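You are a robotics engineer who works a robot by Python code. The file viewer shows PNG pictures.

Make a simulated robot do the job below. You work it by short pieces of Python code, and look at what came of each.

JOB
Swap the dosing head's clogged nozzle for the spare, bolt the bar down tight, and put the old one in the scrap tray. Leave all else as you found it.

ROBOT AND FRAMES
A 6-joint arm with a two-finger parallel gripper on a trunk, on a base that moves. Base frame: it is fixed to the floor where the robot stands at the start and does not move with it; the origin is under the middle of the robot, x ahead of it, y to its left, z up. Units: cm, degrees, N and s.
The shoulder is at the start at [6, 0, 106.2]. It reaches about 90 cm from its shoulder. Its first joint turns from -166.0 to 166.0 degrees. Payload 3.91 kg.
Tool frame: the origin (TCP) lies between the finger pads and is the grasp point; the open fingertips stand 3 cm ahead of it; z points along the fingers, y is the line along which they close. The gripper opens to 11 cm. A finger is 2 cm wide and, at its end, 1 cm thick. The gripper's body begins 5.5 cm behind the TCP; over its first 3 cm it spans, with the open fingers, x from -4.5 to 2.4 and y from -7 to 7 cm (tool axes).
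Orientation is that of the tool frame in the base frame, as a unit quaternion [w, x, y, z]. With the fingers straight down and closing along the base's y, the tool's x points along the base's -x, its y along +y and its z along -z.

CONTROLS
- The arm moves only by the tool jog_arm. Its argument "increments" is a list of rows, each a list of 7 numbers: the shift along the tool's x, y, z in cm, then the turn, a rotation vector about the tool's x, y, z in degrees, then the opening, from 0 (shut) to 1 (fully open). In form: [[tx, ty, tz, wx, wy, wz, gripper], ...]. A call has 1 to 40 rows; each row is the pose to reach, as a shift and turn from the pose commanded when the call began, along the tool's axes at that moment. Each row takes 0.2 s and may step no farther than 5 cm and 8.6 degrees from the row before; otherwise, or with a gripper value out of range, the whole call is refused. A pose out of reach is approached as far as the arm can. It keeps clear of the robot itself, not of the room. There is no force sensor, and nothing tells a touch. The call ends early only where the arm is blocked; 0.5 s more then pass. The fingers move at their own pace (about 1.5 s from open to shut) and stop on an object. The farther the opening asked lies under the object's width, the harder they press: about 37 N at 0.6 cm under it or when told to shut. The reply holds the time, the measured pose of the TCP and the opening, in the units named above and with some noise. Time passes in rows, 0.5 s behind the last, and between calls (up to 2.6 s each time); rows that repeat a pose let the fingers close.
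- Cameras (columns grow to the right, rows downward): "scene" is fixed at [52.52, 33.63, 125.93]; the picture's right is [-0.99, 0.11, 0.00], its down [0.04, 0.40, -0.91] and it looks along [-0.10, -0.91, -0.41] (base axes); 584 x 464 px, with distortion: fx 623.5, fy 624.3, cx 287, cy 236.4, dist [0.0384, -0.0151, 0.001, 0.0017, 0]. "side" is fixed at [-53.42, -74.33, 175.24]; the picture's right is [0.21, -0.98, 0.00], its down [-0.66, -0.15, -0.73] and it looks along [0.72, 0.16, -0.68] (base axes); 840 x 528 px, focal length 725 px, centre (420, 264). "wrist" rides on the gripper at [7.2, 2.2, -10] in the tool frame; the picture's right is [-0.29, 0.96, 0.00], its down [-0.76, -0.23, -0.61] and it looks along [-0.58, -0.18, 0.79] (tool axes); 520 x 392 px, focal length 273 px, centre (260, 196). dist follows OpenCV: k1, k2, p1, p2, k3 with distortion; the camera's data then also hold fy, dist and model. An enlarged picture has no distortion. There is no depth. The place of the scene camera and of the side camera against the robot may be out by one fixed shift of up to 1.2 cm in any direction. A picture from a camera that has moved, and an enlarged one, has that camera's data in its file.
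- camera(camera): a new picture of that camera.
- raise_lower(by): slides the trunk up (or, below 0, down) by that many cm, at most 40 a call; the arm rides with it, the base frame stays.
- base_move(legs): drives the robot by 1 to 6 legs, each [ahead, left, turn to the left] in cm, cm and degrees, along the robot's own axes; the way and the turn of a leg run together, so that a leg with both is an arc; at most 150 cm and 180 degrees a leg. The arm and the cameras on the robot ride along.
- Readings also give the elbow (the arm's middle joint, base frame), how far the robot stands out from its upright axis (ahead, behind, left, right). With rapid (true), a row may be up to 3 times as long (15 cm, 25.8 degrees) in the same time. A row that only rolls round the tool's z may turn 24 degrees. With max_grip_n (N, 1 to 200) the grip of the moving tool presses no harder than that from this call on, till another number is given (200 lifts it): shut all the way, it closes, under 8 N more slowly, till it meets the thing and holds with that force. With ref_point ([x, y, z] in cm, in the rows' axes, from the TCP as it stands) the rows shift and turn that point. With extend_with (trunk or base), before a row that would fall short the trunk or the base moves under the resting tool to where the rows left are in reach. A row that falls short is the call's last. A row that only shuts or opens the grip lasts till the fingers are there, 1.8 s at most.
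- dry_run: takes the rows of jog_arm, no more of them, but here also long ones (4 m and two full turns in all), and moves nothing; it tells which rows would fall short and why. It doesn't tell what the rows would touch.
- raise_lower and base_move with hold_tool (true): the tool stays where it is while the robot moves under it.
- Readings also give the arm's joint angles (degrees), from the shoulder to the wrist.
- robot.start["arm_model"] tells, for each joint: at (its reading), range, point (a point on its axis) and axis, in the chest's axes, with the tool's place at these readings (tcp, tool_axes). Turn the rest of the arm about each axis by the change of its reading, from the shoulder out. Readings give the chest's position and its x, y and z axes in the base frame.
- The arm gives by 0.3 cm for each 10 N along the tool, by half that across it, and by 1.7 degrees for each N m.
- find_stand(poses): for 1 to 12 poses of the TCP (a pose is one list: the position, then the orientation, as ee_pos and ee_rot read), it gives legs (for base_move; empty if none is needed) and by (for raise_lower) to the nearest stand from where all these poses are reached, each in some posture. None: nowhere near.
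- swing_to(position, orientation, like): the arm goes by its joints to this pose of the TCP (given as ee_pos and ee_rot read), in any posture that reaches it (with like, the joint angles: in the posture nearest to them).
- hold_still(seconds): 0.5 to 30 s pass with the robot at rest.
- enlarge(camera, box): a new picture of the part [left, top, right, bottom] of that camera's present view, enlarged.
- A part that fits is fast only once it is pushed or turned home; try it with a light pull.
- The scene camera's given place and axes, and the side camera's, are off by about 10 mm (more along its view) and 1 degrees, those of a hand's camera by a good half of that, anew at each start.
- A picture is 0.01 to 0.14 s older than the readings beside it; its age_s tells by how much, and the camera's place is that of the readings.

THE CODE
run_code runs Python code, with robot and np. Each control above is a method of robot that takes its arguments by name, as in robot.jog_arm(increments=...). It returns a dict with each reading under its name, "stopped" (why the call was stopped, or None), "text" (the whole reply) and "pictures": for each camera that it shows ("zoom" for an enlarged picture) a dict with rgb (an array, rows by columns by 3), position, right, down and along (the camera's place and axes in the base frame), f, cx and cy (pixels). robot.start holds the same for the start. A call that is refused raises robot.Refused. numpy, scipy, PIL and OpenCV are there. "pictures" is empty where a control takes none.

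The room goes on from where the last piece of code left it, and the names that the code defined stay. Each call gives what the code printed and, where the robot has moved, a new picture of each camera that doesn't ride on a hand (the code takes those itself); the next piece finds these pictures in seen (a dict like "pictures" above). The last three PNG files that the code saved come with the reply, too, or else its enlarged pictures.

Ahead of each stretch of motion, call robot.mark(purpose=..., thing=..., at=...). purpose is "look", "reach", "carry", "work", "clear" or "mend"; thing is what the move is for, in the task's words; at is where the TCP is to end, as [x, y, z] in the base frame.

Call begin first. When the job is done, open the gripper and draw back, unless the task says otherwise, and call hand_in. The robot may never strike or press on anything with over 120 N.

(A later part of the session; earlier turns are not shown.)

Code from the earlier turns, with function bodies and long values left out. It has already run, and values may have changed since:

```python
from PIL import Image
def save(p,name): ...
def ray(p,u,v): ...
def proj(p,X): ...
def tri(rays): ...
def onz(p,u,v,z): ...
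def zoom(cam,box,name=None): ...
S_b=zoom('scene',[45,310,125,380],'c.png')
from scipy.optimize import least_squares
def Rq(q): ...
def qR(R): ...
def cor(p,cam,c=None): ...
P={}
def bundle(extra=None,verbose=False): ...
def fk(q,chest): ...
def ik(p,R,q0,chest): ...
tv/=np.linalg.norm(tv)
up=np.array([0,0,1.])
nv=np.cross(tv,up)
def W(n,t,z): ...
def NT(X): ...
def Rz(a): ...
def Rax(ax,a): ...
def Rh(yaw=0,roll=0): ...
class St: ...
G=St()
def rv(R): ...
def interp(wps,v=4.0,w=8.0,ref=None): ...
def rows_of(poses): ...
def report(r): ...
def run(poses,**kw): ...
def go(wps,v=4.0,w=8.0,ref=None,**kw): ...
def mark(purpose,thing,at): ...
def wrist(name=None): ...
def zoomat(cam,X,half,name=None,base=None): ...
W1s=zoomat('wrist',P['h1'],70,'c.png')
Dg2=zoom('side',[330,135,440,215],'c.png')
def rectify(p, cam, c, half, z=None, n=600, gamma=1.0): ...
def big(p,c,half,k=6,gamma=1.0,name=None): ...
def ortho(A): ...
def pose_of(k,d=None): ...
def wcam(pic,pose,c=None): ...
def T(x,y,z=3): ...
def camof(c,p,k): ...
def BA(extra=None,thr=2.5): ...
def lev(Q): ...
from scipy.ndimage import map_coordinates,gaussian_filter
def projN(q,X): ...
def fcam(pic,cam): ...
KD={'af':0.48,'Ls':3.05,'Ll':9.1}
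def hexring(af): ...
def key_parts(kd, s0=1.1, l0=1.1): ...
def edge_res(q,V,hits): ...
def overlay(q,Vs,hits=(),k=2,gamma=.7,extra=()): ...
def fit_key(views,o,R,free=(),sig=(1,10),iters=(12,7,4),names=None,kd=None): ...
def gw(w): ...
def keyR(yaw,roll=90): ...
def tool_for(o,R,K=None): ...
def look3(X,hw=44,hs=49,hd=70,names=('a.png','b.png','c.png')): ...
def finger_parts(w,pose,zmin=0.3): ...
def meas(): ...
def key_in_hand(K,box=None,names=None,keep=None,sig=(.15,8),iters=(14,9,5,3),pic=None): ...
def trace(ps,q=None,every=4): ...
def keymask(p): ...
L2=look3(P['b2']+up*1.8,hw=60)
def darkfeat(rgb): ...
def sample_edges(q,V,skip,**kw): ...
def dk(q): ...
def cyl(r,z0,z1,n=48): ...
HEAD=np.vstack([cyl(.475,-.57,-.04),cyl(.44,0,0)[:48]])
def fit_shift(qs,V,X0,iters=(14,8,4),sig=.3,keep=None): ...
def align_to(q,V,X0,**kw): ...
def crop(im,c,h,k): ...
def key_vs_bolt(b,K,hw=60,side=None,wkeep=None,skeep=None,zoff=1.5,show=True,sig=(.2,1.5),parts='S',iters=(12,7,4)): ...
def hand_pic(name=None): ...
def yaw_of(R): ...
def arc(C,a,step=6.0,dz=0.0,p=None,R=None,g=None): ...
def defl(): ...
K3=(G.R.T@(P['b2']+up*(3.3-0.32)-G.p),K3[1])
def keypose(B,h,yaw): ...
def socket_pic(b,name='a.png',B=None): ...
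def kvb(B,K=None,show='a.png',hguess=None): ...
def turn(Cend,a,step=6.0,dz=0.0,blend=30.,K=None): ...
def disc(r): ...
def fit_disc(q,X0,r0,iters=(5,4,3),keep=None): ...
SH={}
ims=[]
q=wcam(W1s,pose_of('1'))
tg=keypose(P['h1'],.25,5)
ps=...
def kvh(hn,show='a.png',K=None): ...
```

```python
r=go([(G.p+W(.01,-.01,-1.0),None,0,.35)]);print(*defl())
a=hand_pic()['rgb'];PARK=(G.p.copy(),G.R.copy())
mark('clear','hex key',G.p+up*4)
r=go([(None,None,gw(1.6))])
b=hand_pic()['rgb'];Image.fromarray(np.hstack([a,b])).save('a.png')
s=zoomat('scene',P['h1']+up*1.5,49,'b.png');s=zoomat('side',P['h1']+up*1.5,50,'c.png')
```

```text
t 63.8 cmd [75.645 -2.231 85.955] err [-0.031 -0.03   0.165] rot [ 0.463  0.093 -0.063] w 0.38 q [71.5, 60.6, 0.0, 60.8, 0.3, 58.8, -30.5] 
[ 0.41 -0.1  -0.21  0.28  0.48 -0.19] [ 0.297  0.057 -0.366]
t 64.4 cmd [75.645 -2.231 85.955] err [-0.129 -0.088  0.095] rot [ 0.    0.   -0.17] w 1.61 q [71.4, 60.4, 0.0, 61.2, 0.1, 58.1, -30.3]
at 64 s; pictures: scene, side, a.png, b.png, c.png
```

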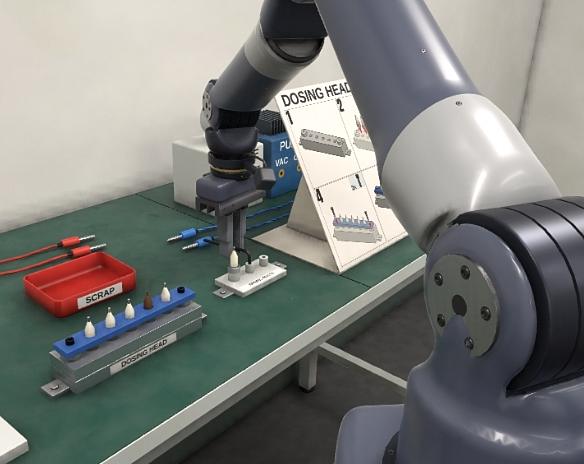

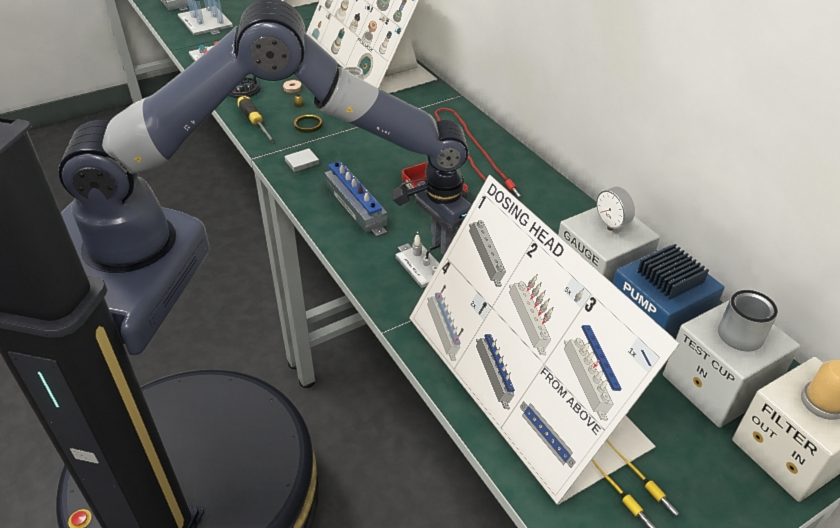

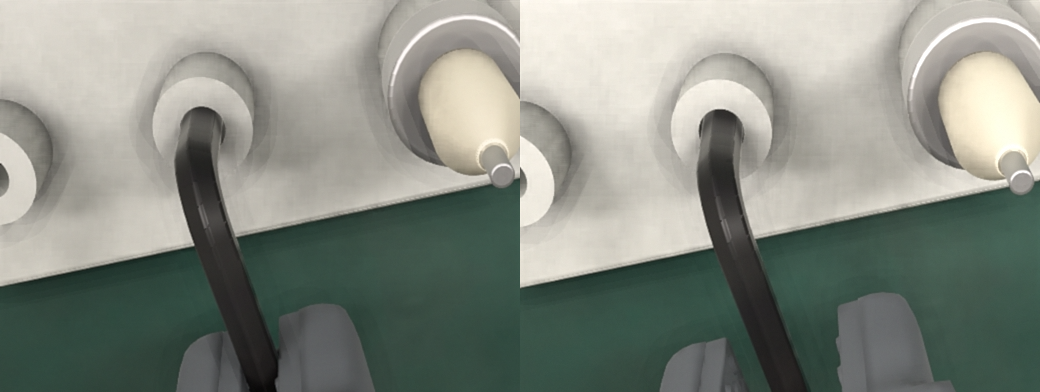

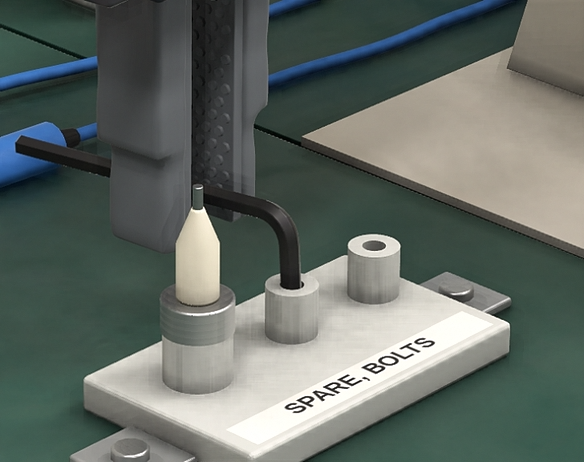

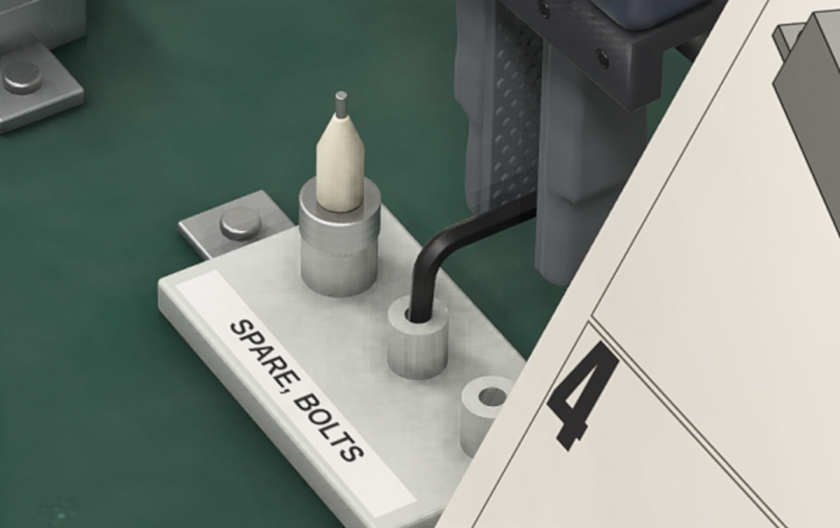

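```python
def over(B,z,yaw): return np.array([B[0],B[1],z]),Rh(yaw)
mark('reach','right bolt',over(P['b2'],88.2,0)[0])
ps=interp([(G.p+up*2.5,None,gw(1.6),1.5),(W(73.5,3,92),Rh(-50),gw(1.6)),(W(69.6,12.5,92),Rh(-150),gw(1.5)),(*over(P['b2'],90.5,-178),gw(1.5)),(*over(P['b2'],89.2,-178),gw(1.5),1)],w=15)
print(len(ps));r=run(ps,rapid=True)
def centre_pic(B,name='a.png',V=None):
    z=zoom('wrist',[205,110,292,175]);q=wcam(z,(G.p,G.R))
    im=overlay(q,[(HEAD if V is None else V)+B]+finger_parts(G.r['grip_width'],(G.p,G.R)),k=2,gamma=.6)
    if name: Image.fromarray(im).save(name)
    return z
z=centre_pic(P['b2'])
s=zoomat('scene',P['b2']+up*1,49,'b.png');s=zoomat('side',P['b2']+up*1,50,'c.png')
```

```text
17
t 68.2 cmd [69.273 13.736 89.2  ] err [-0.055  0.044  0.14 ] rot [-0.105 -0.046  0.255] w 1.61 q [56.6, 44.2, 0.0, 87.7, -0.2, 48.1, 167.4]
at 68 s; pictures: scene, side, a.png, b.png, c.png
```

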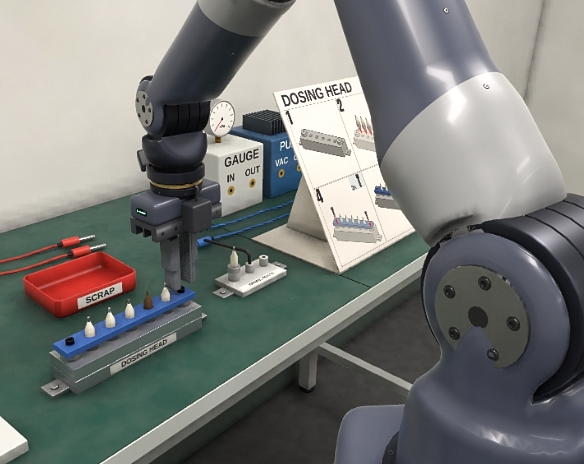

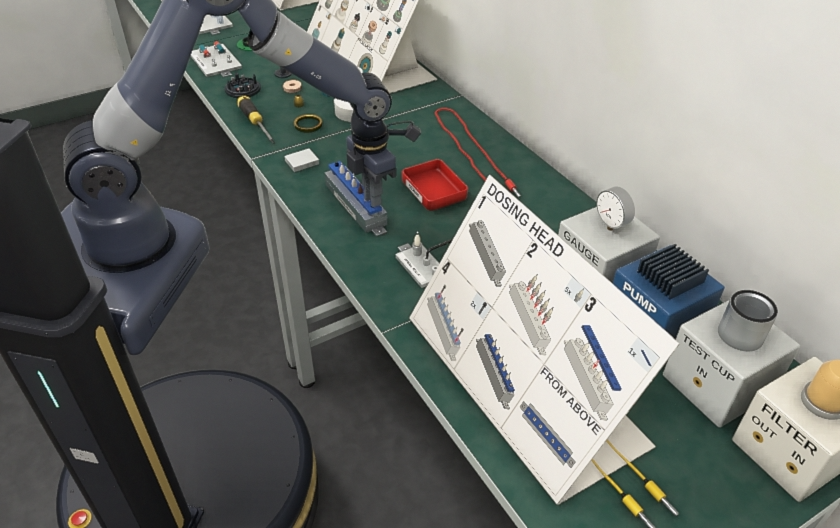

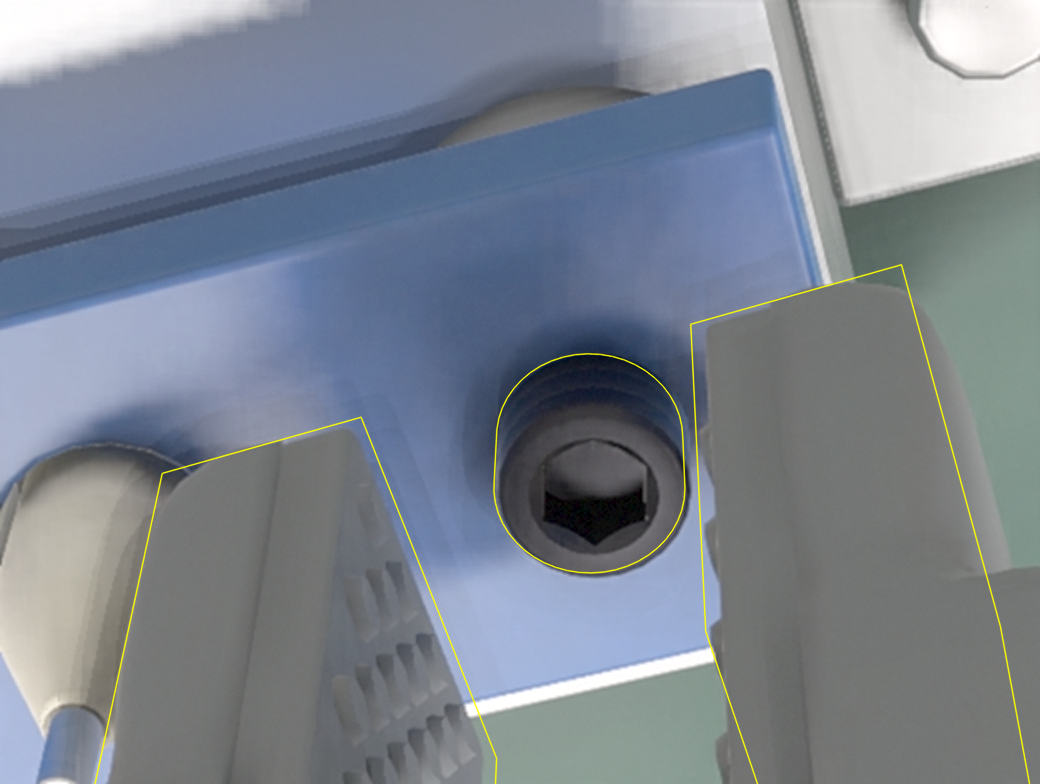

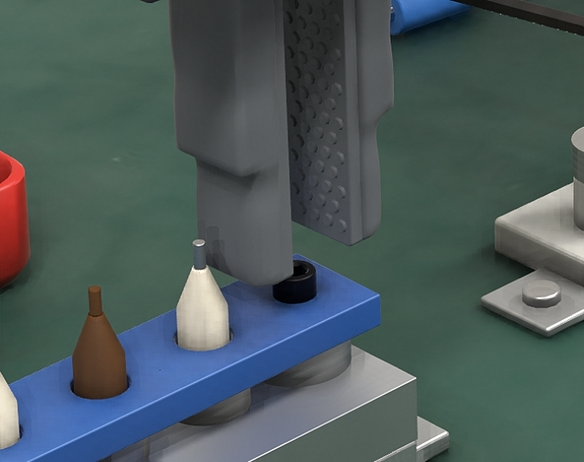

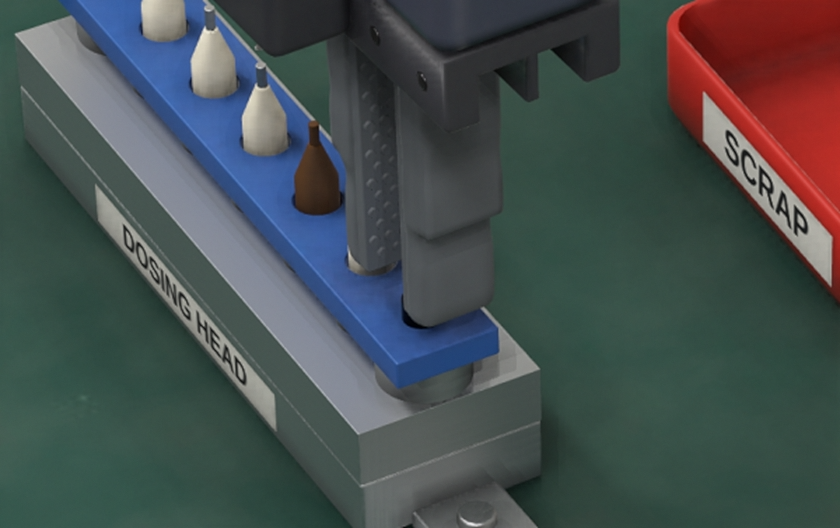

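```python
def roll(a,step=22.6,dz=0):
    n=int(np.ceil(abs(a)/step-1e-6));return lambda p,R,g:[(p+up*dz*i/n,Rz(a*i/n)@R,g) for i in range(1,n+1)]
def seq(*items):
    p,R,g=G.p,G.R,G.g;out=[]
    for it in items:
        if callable(it): new=it(p,R,g)
        else:
            sv=(G.p,G.R,G.g);G.p,G.R,G.g=p,R,g;new=interp([it]);G.p,G.R,G.g=sv
        out+=new;p,R,g=out[-1]
    return out
def zto(z,g=None,v=1.0): return lambda p,R,g0:[(np.r_[p[:2],p[2]+(z-p[2])*i/n],R,g0 if g is None else g) for n in [max(1,int(np.ceil(abs(z-p[2])/v-1e-6)))] for i in range(1,n+1)]
def grip(g): return lambda p,R,g0:[(p,R,g)]
def runr(ps,**kw):
    # rows as rotation vectors beyond 180 deg: keep them continuous
    for i in range(0,len(ps),40):
        ch=ps[i:i+40];rows=rows_of(ch);prev=np.zeros(3)
        for row in rows:
            w=np.array(row[3:6]);a=np.linalg.norm(w)
            if a>1e-6:
                w=min([w/a*(a+360*k) for k in(-2,-1,0,1)],key=lambda c:np.linalg.norm(c-prev))
            elif np.linalg.norm(prev)>180: w=prev/np.linalg.norm(prev)*360
            row[3:6]=map(float,w);prev=w
        r=robot.jog_arm(increments=rows,**kw);G.p,G.R,G.g=ch[-1][0].copy(),ch[-1][1].copy(),ch[-1][2];report(r)
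        if r['stopped']: print(r['text']);raise RuntimeError('stopped')
    return r
mark('work','right bolt',over(P['b2'],88.2,0)[0])
r=runr(seq(zto(88.2,gw(1.28),.6),grip(0)))
za=centre_pic(P['b2'],None)
r=runr(seq(roll(338)));print(*defl())
zb=centre_pic(P['b2'],None)
Image.fromarray((255*(np.hstack([za['rgb'],zb['rgb']])/255.)**.6).astype('u1')).save('a.png')
s=zoomat('scene',P['b2']+up*1,49,'b.png')
```

```text
t 69.6 cmd [69.273 13.736 88.2  ] err [-0.075 -0.062  0.02 ] rot [-0.198  0.163  0.213] w 0.87 q [56.6, 45.3, 0.0, 87.9, -0.3, 46.9, 167.5] 
t 73.0 cmd [69.273 13.736 88.2  ] err [-0.096 -0.055  0.17 ] rot [-0.275  0.172  0.131] w 0.86 q [56.6, 45.2, 0.0, 87.8, -0.2, 47.0, -170.5] 
[ 0.21 -0.19 -0.1  -0.23  0.28  0.12] [-0.165  0.016 -0.173]
at 73 s; pictures: scene, side, a.png, b.png
```

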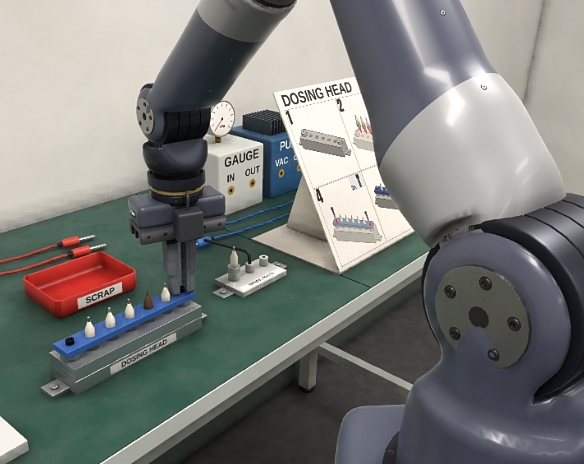

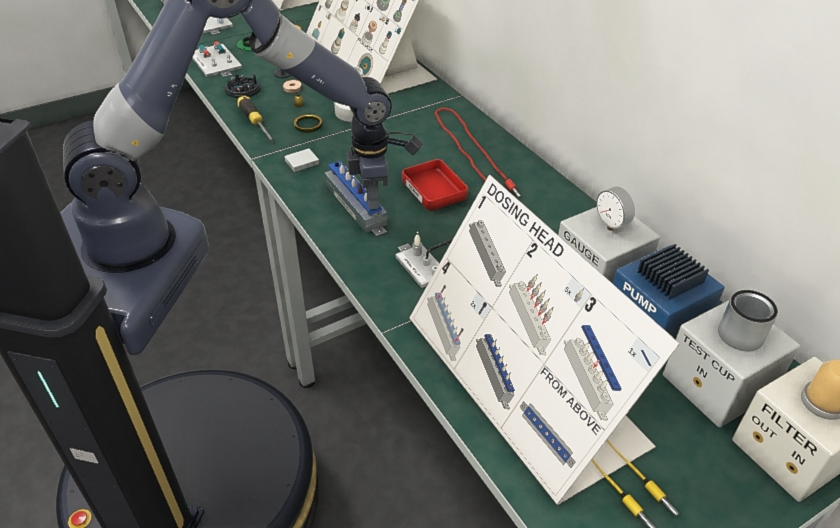

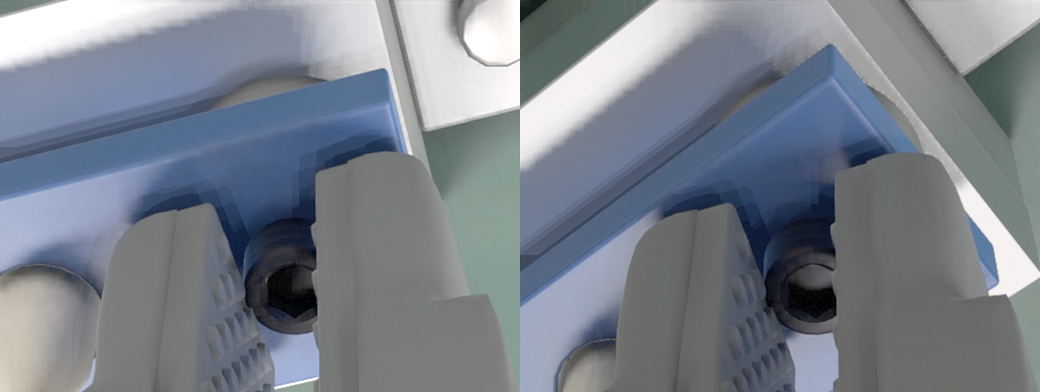

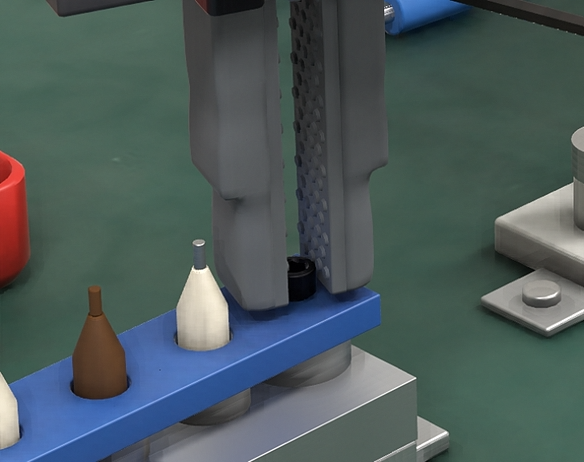

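```python
S_ref={'b1':fcam(S_b,'scene'),'b2':fcam(L2[2],'scene')}
for b in S_ref:
    SH[b,'scene']=align_to(dk(S_ref[b]),HEAD,P[b],iters=(6,4,3))[1]
    SH[b,'side']=align_to(dk(fcam(Dg2,'side')),HEAD,P[b],iters=(6,4,3))[1]
print({k:NT(v) for k,v in SH.items()})
def bolt_h(b,guess,name='a.png',cams=('scene','side')):
    ims=[];out=[]
    for cam in cams:
        q=dk(fcam(zoomat(cam,P[b]+up*1,{'scene':49,'side':70}[cam]),cam));q['position']=q['position']-SH[b,cam];z=guess
        for rng in(7,4,3):
            h=sample_edges(q,HEAD+P[b]+up*z,lambda a,c:not(a<48 and c<48),rng=rng,step=1)
            z=least_squares(lambda x:np.r_[edge_res(q,HEAD+P[b]+up*x[0],h),(x[0]-guess)],[z],loss='cauchy').x[0]
        out.append(z);sc=q['f']/np.linalg.norm(P[b]-q['position']);k=int(round(200/sc))
        ims.append(crop(overlay(q,[HEAD+P[b]+up*z],k=k,gamma=.6),projN(q,P[b]+up*(z-.3))[0],196,k))
    print(b,'rise',np.round(out,3))
    ims.append((255*(centre_pic(P[b],None)['rgb'][:,100:492]/255.)**.6).astype('u1'))
    if name: Image.fromarray(np.hstack(ims)).save(name)
    return out[0]
r=runr(seq(grip(gw(1.28)),zto(89.6,v=1.4),roll(-338,24)))
h=bolt_h('b2',.1)
```

```text
{('h1', 'scene'): array([-0.006,  0.008, -0.019]), ('h1', 'side'): array([-0.016,  0.001, -0.009]), ('h2', 'scene'): array([-0.002,  0.012, -0.022]), ('h2', 'side'): array([-0.015,  0.002, -0.007]), ('b1', 'scene'): array([0.018, 0.028, 0.004]), ('b1', 'side'): array([-0.007,  0.014,  0.015]), ('b2', 'scene'): array([ 0.004, -0.005,  0.012]), ('b2', 'side'): array([-0.005,  0.007,  0.005])}
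t 77.1 cmd [69.273 13.736 89.6  ] err [-0.026 -0.012  0.01 ] rot [ 0.21   0.093 -0.255] w 1.25 q [56.7, 43.6, 0.0, 87.6, 0.0, 48.9, 167.6] 
b2 rise [0.048 0.109]
at 77 s; pictures: scene, side, a.png
```

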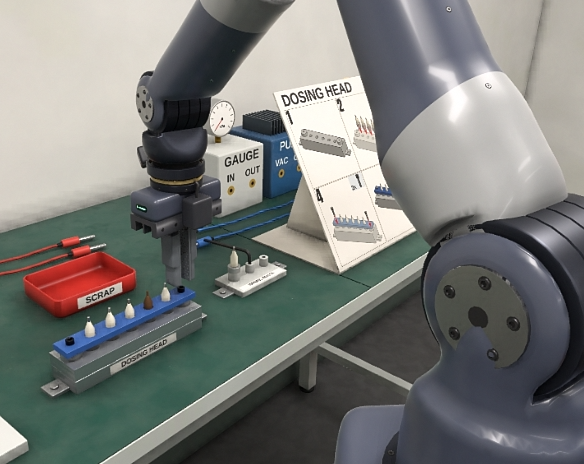

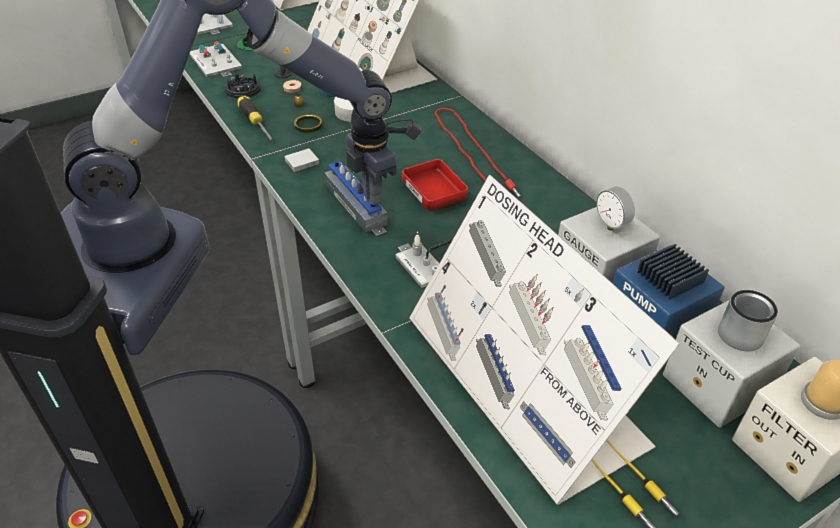

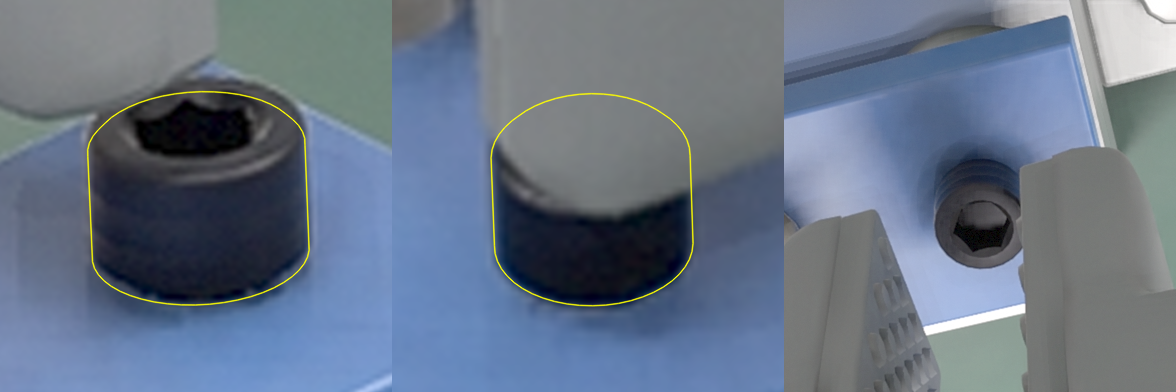

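```python
ZB={b:None for b in('b1','b2')}
def head_rise(b,guess,rng=.3,cam='scene'):
    # brightness of the front rim ridge and far top edge, searched along z
    q=fcam(zoomat(cam,P[b]+up*1,{'scene':49,'side':70}[cam]),cam);q['position']=q['position']-SH[b,cam]
    u=q['position']-P[b];u[2]=0;u/=np.linalg.norm(u);s=np.cross(up,u)
    g=gaussian_filter(q['rgb'][...,0].astype(float),.6);zs=np.arange(guess-rng,guess+rng,.004);sc=[]
    a=np.radians(np.linspace(-12,25,12));ring=.455*(np.cos(a)[:,None]*u+np.sin(a)[:,None]*s)
    def val(z): uv=projN(q,P[b]+ring+up*z);return map_coordinates(g,[uv[:,1],uv[:,0]],order=1).mean()
    sc=[val(z)-max(val(z-.07),val(z+.07)) for z in zs];z=zs[int(np.argmax(sc))]
    k=int(round(200/(q['f']/np.linalg.norm(P[b]-q['position']))))
    return z+.012,crop(overlay(q,[HEAD+P[b]+up*(z+.012)],k=k,gamma=.6),projN(q,P[b]+up*(z-.3))[0],196,k)
h,im0=head_rise('b2',.12);print(h)
def stroke_out(b,h,a=338,pull=.25):
    z=88.2+h
    runr(seq(zto(z,v=.8),grip(0),roll(a),zto(z+.094+pull)))
    hh,im=head_rise(b,h+.094+pull/2,.3);print('head at',round(hh,3),'threaded would be',round(h+.094,3));return hh,im
def wind_back(a=-338,h=0): return runr(seq(grip(gw(1.28)),zto(89.5+h,v=1.4),roll(a,24)))
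hh,im1=stroke_out('b2',h)
Image.fromarray(np.hstack([im0,im1])).save('a.png')
```

```text
0.1440000000000003
t 81.8 cmd [69.273 13.736 88.688] err [-0.14   0.043 -0.008] rot [-0.026  0.112  0.29 ] w 0.84 q [56.6, 44.9, 0.0, 87.9, -0.2, 47.4, -170.9] 
head at 0.207 threaded would be 0.238
at 82 s; pictures: scene, side, a.png
```

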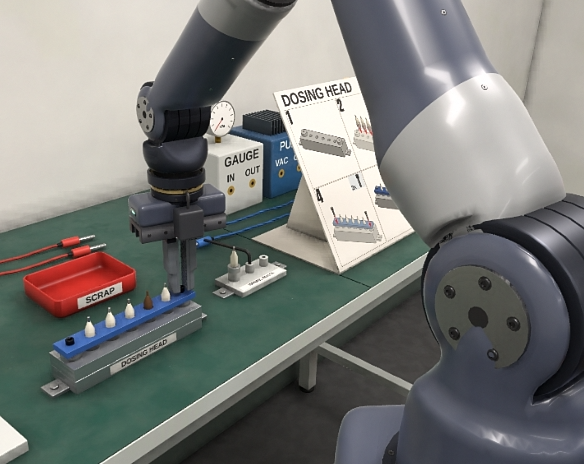

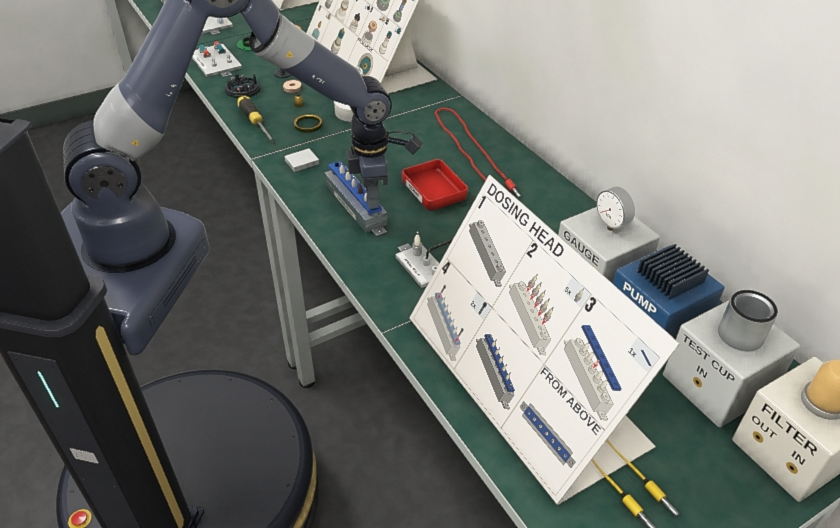

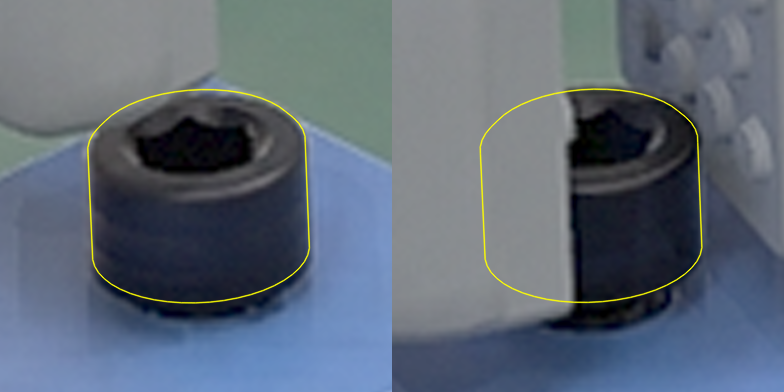

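```python
ANG={'b2':100+338*2,'b1':116}
ims=[]
for i in range(4):
    h=ANG['b2']/3600
    wind_back(h=h)
    hh,im=stroke_out('b2',h);ANG['b2']+=338;ims.append(im)
    if abs(hh-ANG['b2']/3600)>.08: break
Image.fromarray(np.hstack(ims)).save('a.png');print(ANG)
```

```text
t 86.3 cmd [69.273 13.736 89.716] err [-0.11  -0.055  0.034] rot [0.163 0.198 0.   ] w 1.25 q [56.8, 43.5, 0.0, 87.6, 0.1, 49.0, 167.2] 
t 90.9 cmd [69.273 13.736 88.76 ] err [-0.055  0.03  -0.09 ] rot [-0.026  0.112  0.386] w 0.76 q [56.6, 44.8, 0.0, 87.8, -0.2, 47.5, -170.9] 
head at 0.295 threaded would be 0.31
t 95.2 cmd [69.273 13.736 89.809] err [-0.097  0.03   0.141] rot [ 0.     0.    -0.511] w 1.27 q [56.7, 43.3, 0.0, 87.6, 0.0, 49.1, 167.7] 
t 99.9 cmd [69.273 13.736 88.853] err [-0.061 -0.048 -0.053] rot [-0.249  0.061  0.131] w 0.81 q [56.5, 44.5, 0.0, 87.8, -0.5, 47.6, -170.2] 
head at 0.532 threaded would be 0.403
{'b2': 1452, 'b1': 116}
at 100 s; pictures: scene, side, a.png
```

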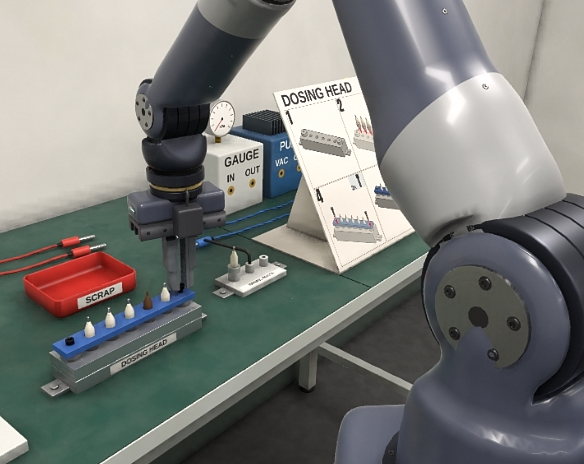

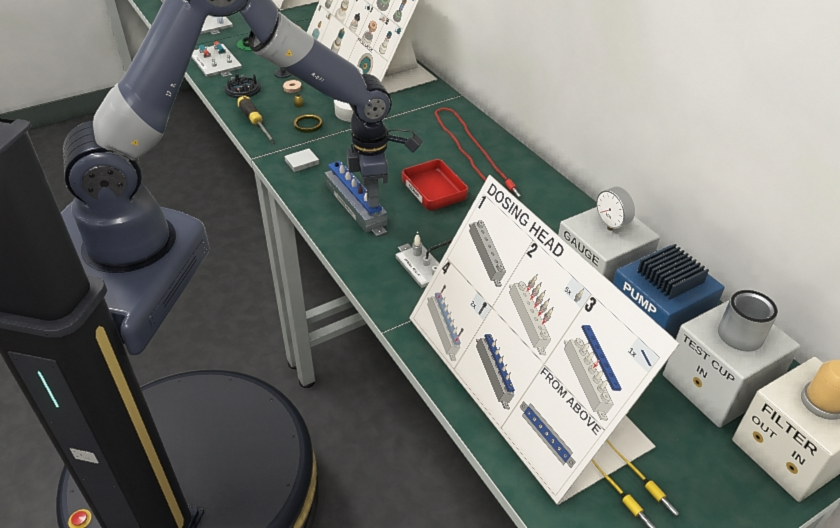

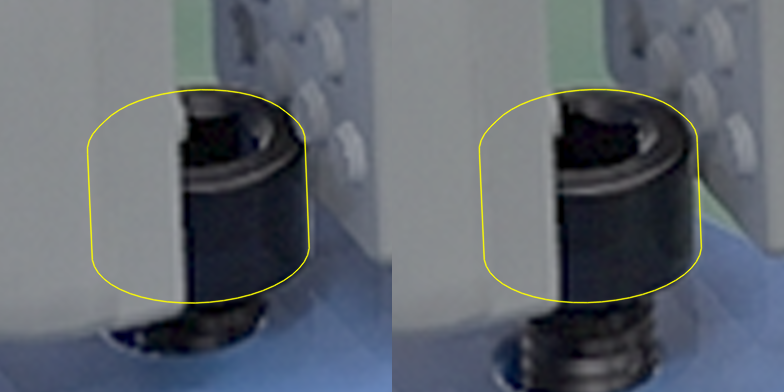

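```python
mark('clear','right bolt',over(P['b2'],91.5,0)[0])
r=runr(seq(zto(G.p[2]-.17),grip(gw(1.28)),zto(91.3,v=1.4)))
hh,im=head_rise('b2',.36,.2);print(hh)
mark('reach','left bolt',over(P['b1'],88.25,0)[0])
p0=G.p.copy();p1=over(P['b1'],91.3,0)[0];n=14
ps=[(p0+(p1-p0)*min(1,i/(n-2)),Rh(160-318*i/n),G.g) for i in range(1,n+1)]
ps+=[(*over(P['b1'],90.2,-158),G.g),(*over(P['b1'],89.3,-158),G.g)]
r=runr(ps,rapid=True)
z=centre_pic(P['b1']+up*.03)
Image.fromarray(im).save('b.png');s=zoomat('scene',P['b1']+up*1,49,'c.png')
```

```text
t 101.6 cmd [69.273 13.736 91.3  ] err [-0.074 -0.09   0.06 ] rot [-0.061 -0.249  0.035] w 1.34 q [56.8, 41.6, 0.0, 87.4, 0.1, 50.6, -170.9] 
0.3920000000000002
t 105.2 cmd [69.346 30.066 89.3  ] err [-0.092  0.002  0.22 ] rot [-0.033  0.254 -0.107] w 1.34 q [36.4, 43.9, 0.0, 87.7, 0.0, 48.4, 167.7]
at 105 s; pictures: scene, side, a.png, b.png, c.png
```

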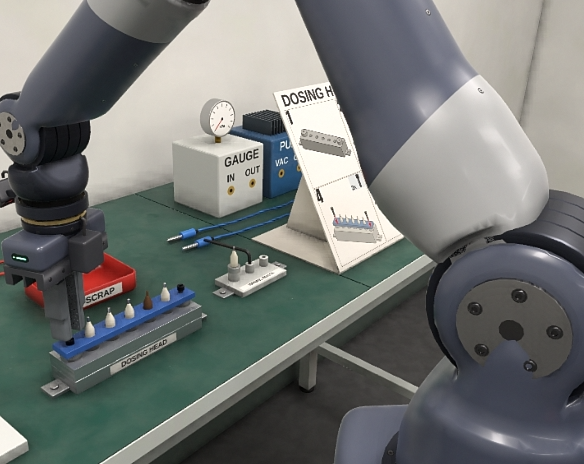

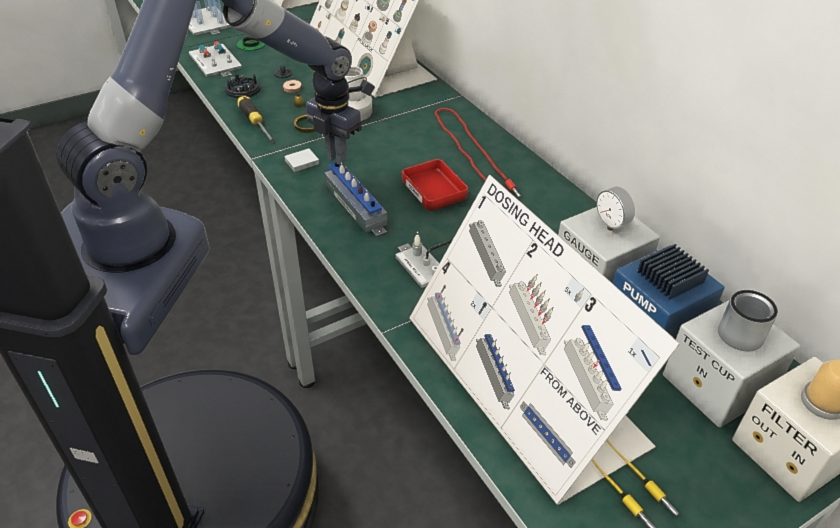

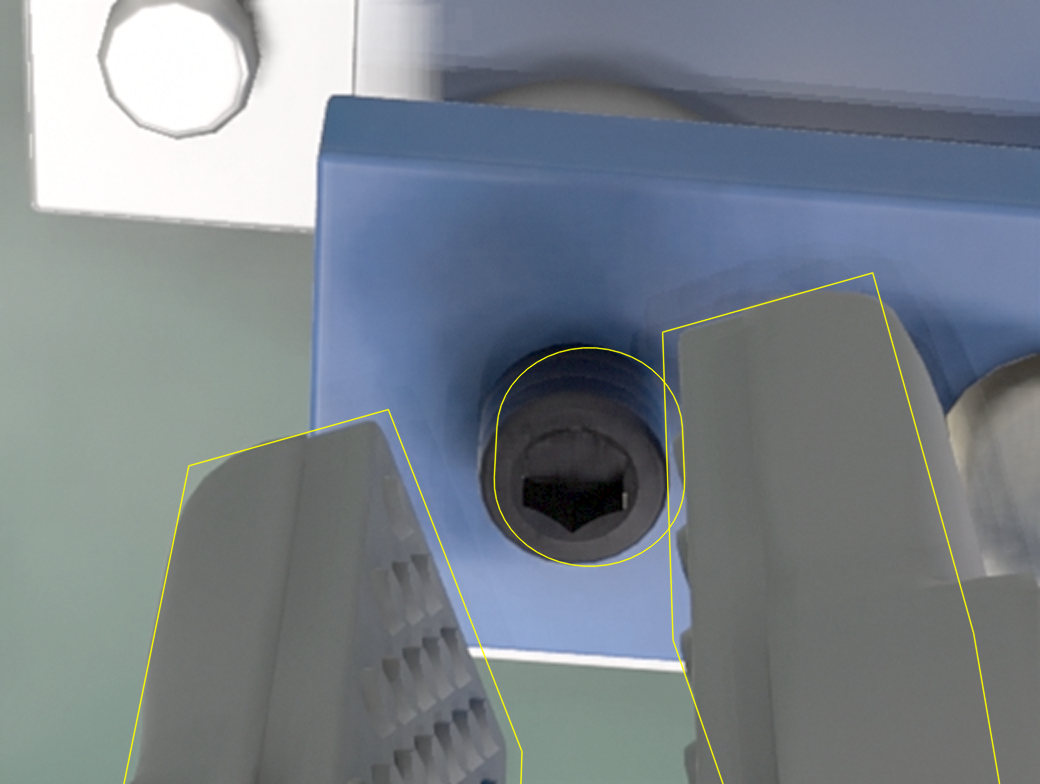

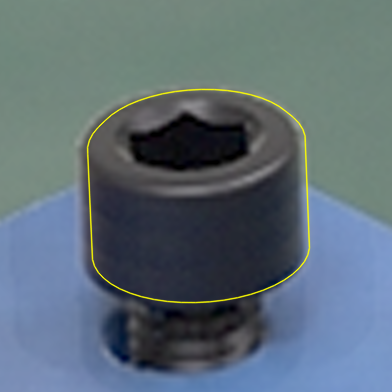

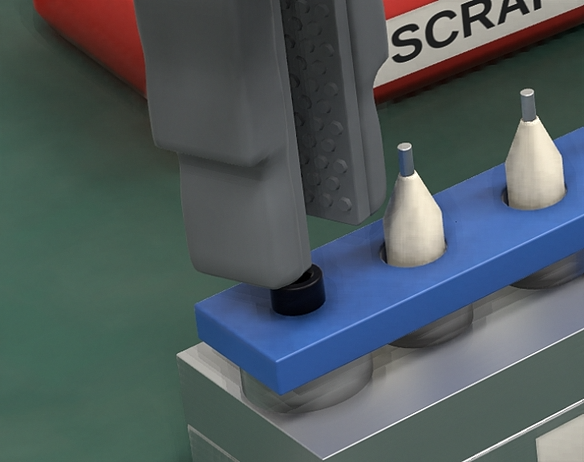

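```python
CB={'b2':P['b2'].copy(),'b1':P['b1']+W(-.04,.075,0)}
mark('work','left bolt',over(CB['b1'],88.8,0)[0])
h=ANG['b1']/3600
runr(seq((over(CB['b1'],88.8,0)[0],None),zto(88.17+h),grip(0),roll(338)));ANG['b1']+=338
print(head_rise('b1',ANG['b1']/3600,.12)[0])
for i in range(2):
    h=ANG['b1']/3600
    runr(seq(grip(gw(1.28)),zto(89.5+h,v=1.5),roll(-338,24),zto(88.17+h,v=.8),grip(0),roll(338)));ANG['b1']+=338
    hh,im=head_rise('b1',ANG['b1']/3600,.12);print(hh,ANG['b1']/3600)
h=ANG['b1']/3600
runr(seq(grip(gw(1.28)),zto(89.5+h,v=1.5),roll(-338,24),zto(88.17+h,v=.8),grip(0),roll(338),zto(88.17+h+.4)));ANG['b1']+=338
hh,im2=head_rise('b1',.52,.22);print(hh)
Image.fromarray(np.hstack([im,im2])).save('a.png');s=zoomat('side',P['b1']+up*1,50,'b.png');z=centre_pic(P['b1']+up*hh,'c.png')
```

```text
t 109.7 cmd [69.306 30.141 88.202] err [-0.088 -0.01   0.228] rot [0.211 0.089 0.149] w 0.84 q [36.4, 45.0, 0.0, 88.1, 0.2, 46.9, -170.6] 
0.11011111111111112
t 118.1 cmd [69.306 30.141 88.296] err [-0.136 -0.102  0.134] rot [-0.3    0.122 -0.001] w 0.84 q [36.1, 45.0, 0.0, 88.2, -0.3, 47.0, -169.9] 
0.2040000000000001 0.22
t 126.6 cmd [69.306 30.141 88.39 ] err [-0.067 -0.031  0.3  ] rot [-0.106 -0.045  0.255] w 0.75 q [36.2, 44.7, 0.0, 88.1, -0.2, 47.0, -170.2] 
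0.289888888888889 0.3138888888888889
t 135.4 cmd [69.306 30.141 88.884] err [-0.024 -0.03   0.046] rot [0.    0.    0.255] w 0.85 q [36.3, 44.4, 0.0, 88.0, -0.1, 47.6, -170.4] 
0.6040000000000003
at 135 s; pictures: scene, side, a.png, b.png, c.png
```

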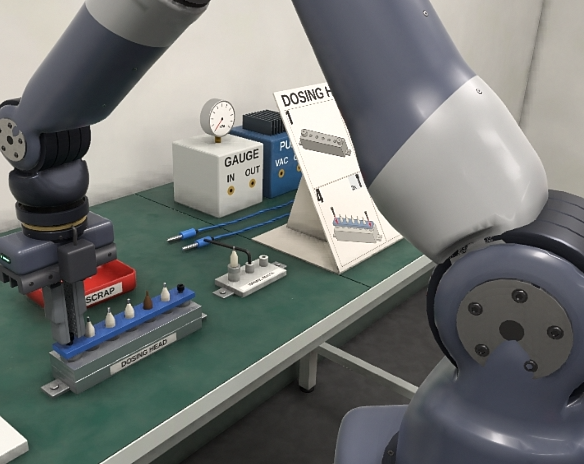

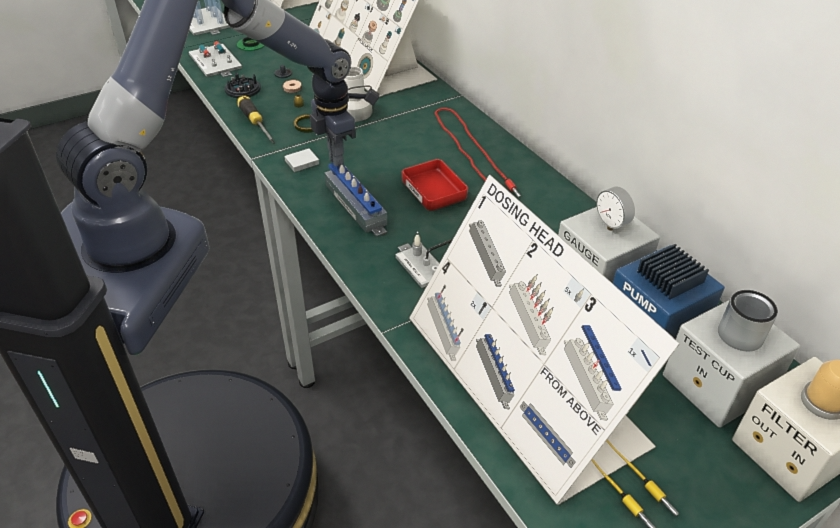

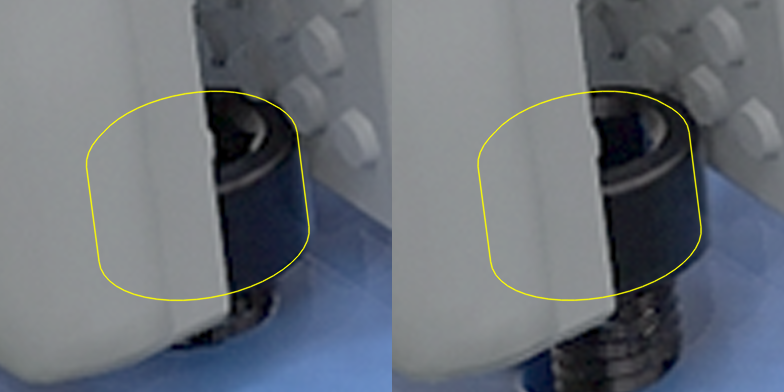

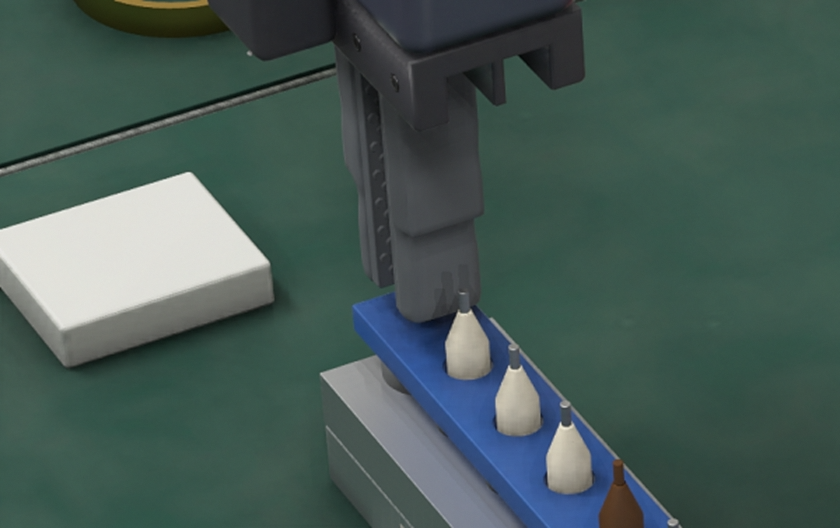

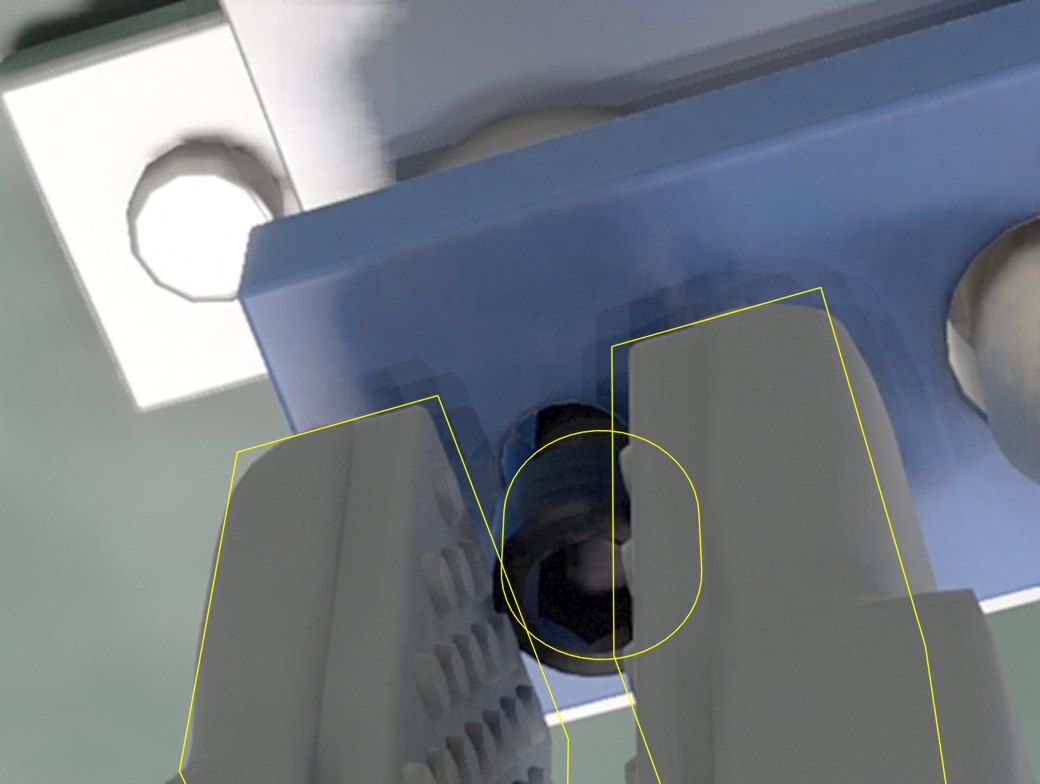

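```python
q=fcam(S_b,'scene');q['position']=q['position']-SH['b1','scene']
a=onz(q,83,222,85.06);b=onz(q,171,287,85.06);print(NT(a),NT(b),np.linalg.norm(a-b))
o_,d_=ray(q,176,322);s=np.linalg.norm((b-o_)[:2])/np.linalg.norm(d_[:2]);print('bottom',NT(o_+d_*s))
BM=(P['b1']+P['b2'])/2
mark('clear','left bolt',over(CB['b1'],91.3,0)[0])
r=runr(seq(zto(G.p[2]-.2),grip(gw(1.28)),zto(91.0,v=1.3)))
print(head_rise('b1',.38,.15)[0])
mark('reach','bar',over(BM,87.35,0)[0])
r=go([(*over(BM+tv*.8,91.2,98),gw(3.4)),(*over(BM,89.2,90),gw(3.4),1.2)],w=8.4)
def box(n,t,z0,z1): return np.array([a*nv*n/2+b*tv*t/2+up*z for a in(-1,1) for b in(-1,1) for z in(z0,z1)])
z=zoom('wrist',[130,0,350,220]);qz=wcam(z,(G.p,G.R))
Image.fromarray(overlay(qz,[box(2.5,18.8,84.26,85.06)+BM*[1,1,0]]+finger_parts(G.r['grip_width'],(G.p,G.R)),extra=[P['n3'],P['n4'],P['n5']])).save('a.png')
s=zoom('scene',[30,240,230,400],'b.png')
```

```text
[70.668 31.331 85.06 ] [67.902 31.398 85.06 ] 2.766406474471734
bottom [67.9   31.393 84.357]
t 136.8 cmd [69.306 30.141 91.   ] err [ 0.021 -0.213  0.2  ] rot [-0.106 -0.045  0.255] w 1.26 q [36.5, 41.9, 0.0, 87.5, -0.1, 50.5, -170.5] 
0.3860000000000001
t 139.6 cmd [69.309 21.901 89.2  ] err [-0.216 -0.145 -0.04 ] rot [-0.106  0.043  0.1  ] w 3.35 q [46.7, 43.3, 0.0, 89.5, 0.1, 47.2, -90.7]
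at 140 s; pictures: scene, side, a.png, b.png
```

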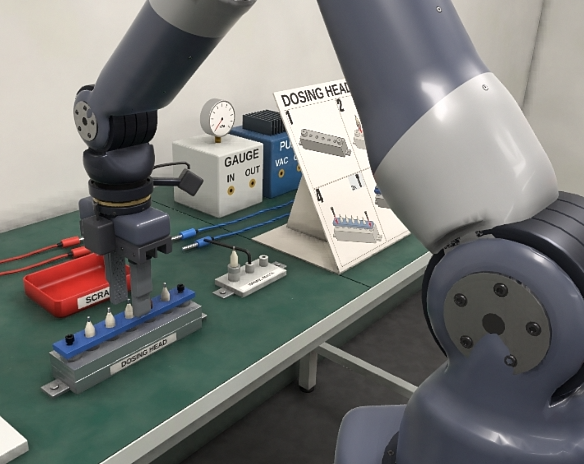

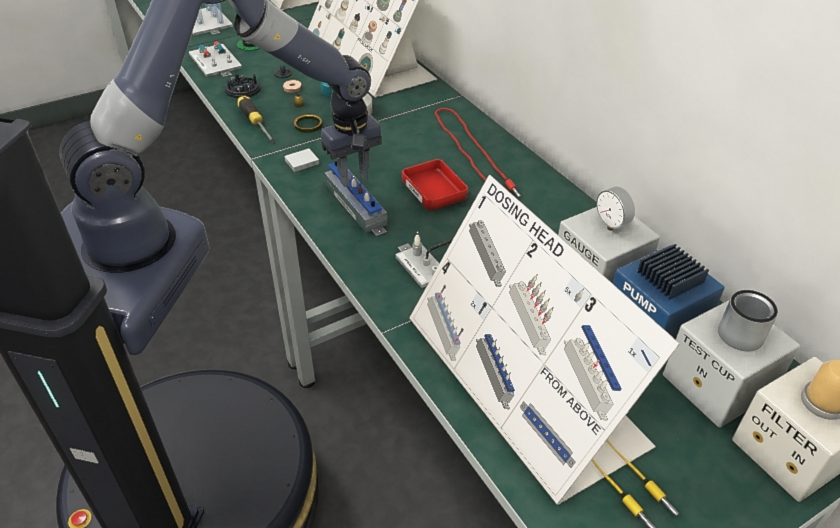

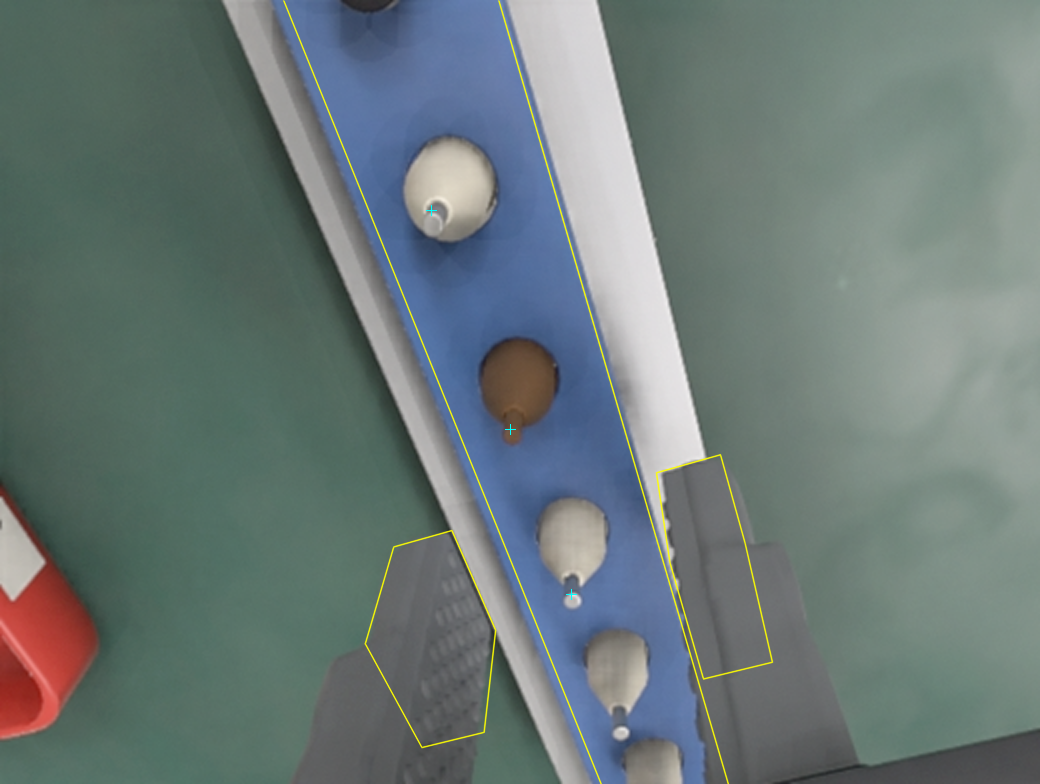

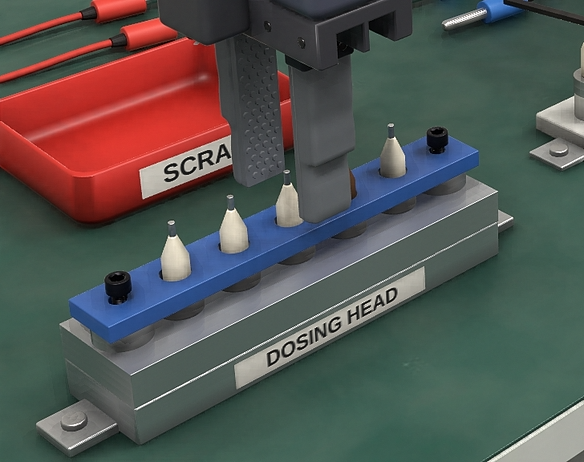

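```python
r=go([(*over(BM,87.3,89.75),gw(3.35),.8),(None,None,0)])
BARP=(G.p.copy(),G.R.copy())
Bar0=(zoom('wrist',[130,0,350,220]),zoom('scene',[30,240,230,400]),zoom('side',[300,140,420,240]))
mark('carry','bar',W(65.8,41.85,84.4))
r=go([(G.p+up*1.0,None,0,.35)]);print(*defl())
s=zoom('scene',[30,240,230,400],'a.png');s=zoom('side',[300,140,420,240],'b.png');z=zoom('wrist',[130,0,350,220],'c.png')
```

```text
t 141.1 cmd [69.309 21.901 87.3  ] err [ 0.024 -0.113  0.07 ] rot [-0.063  0.149 -0.268] w 2.74 q [46.6, 45.6, 0.0, 89.6, 0.0, 44.8, -90.1] 
t 142.2 cmd [69.309 21.901 88.3  ] err [ 0.03  -0.035  0.06 ] rot [-0.063  0.149 -0.268] w 2.74 q [46.6, 44.5, 0.0, 89.3, 0.0, 46.3, -90.1] 
[ 0.38  0.01 -0.2  -0.03  0.28  0.1 ] [-0.022  0.089 -0.46 ]
at 142 s; pictures: scene, side, a.png, b.png, c.png
```

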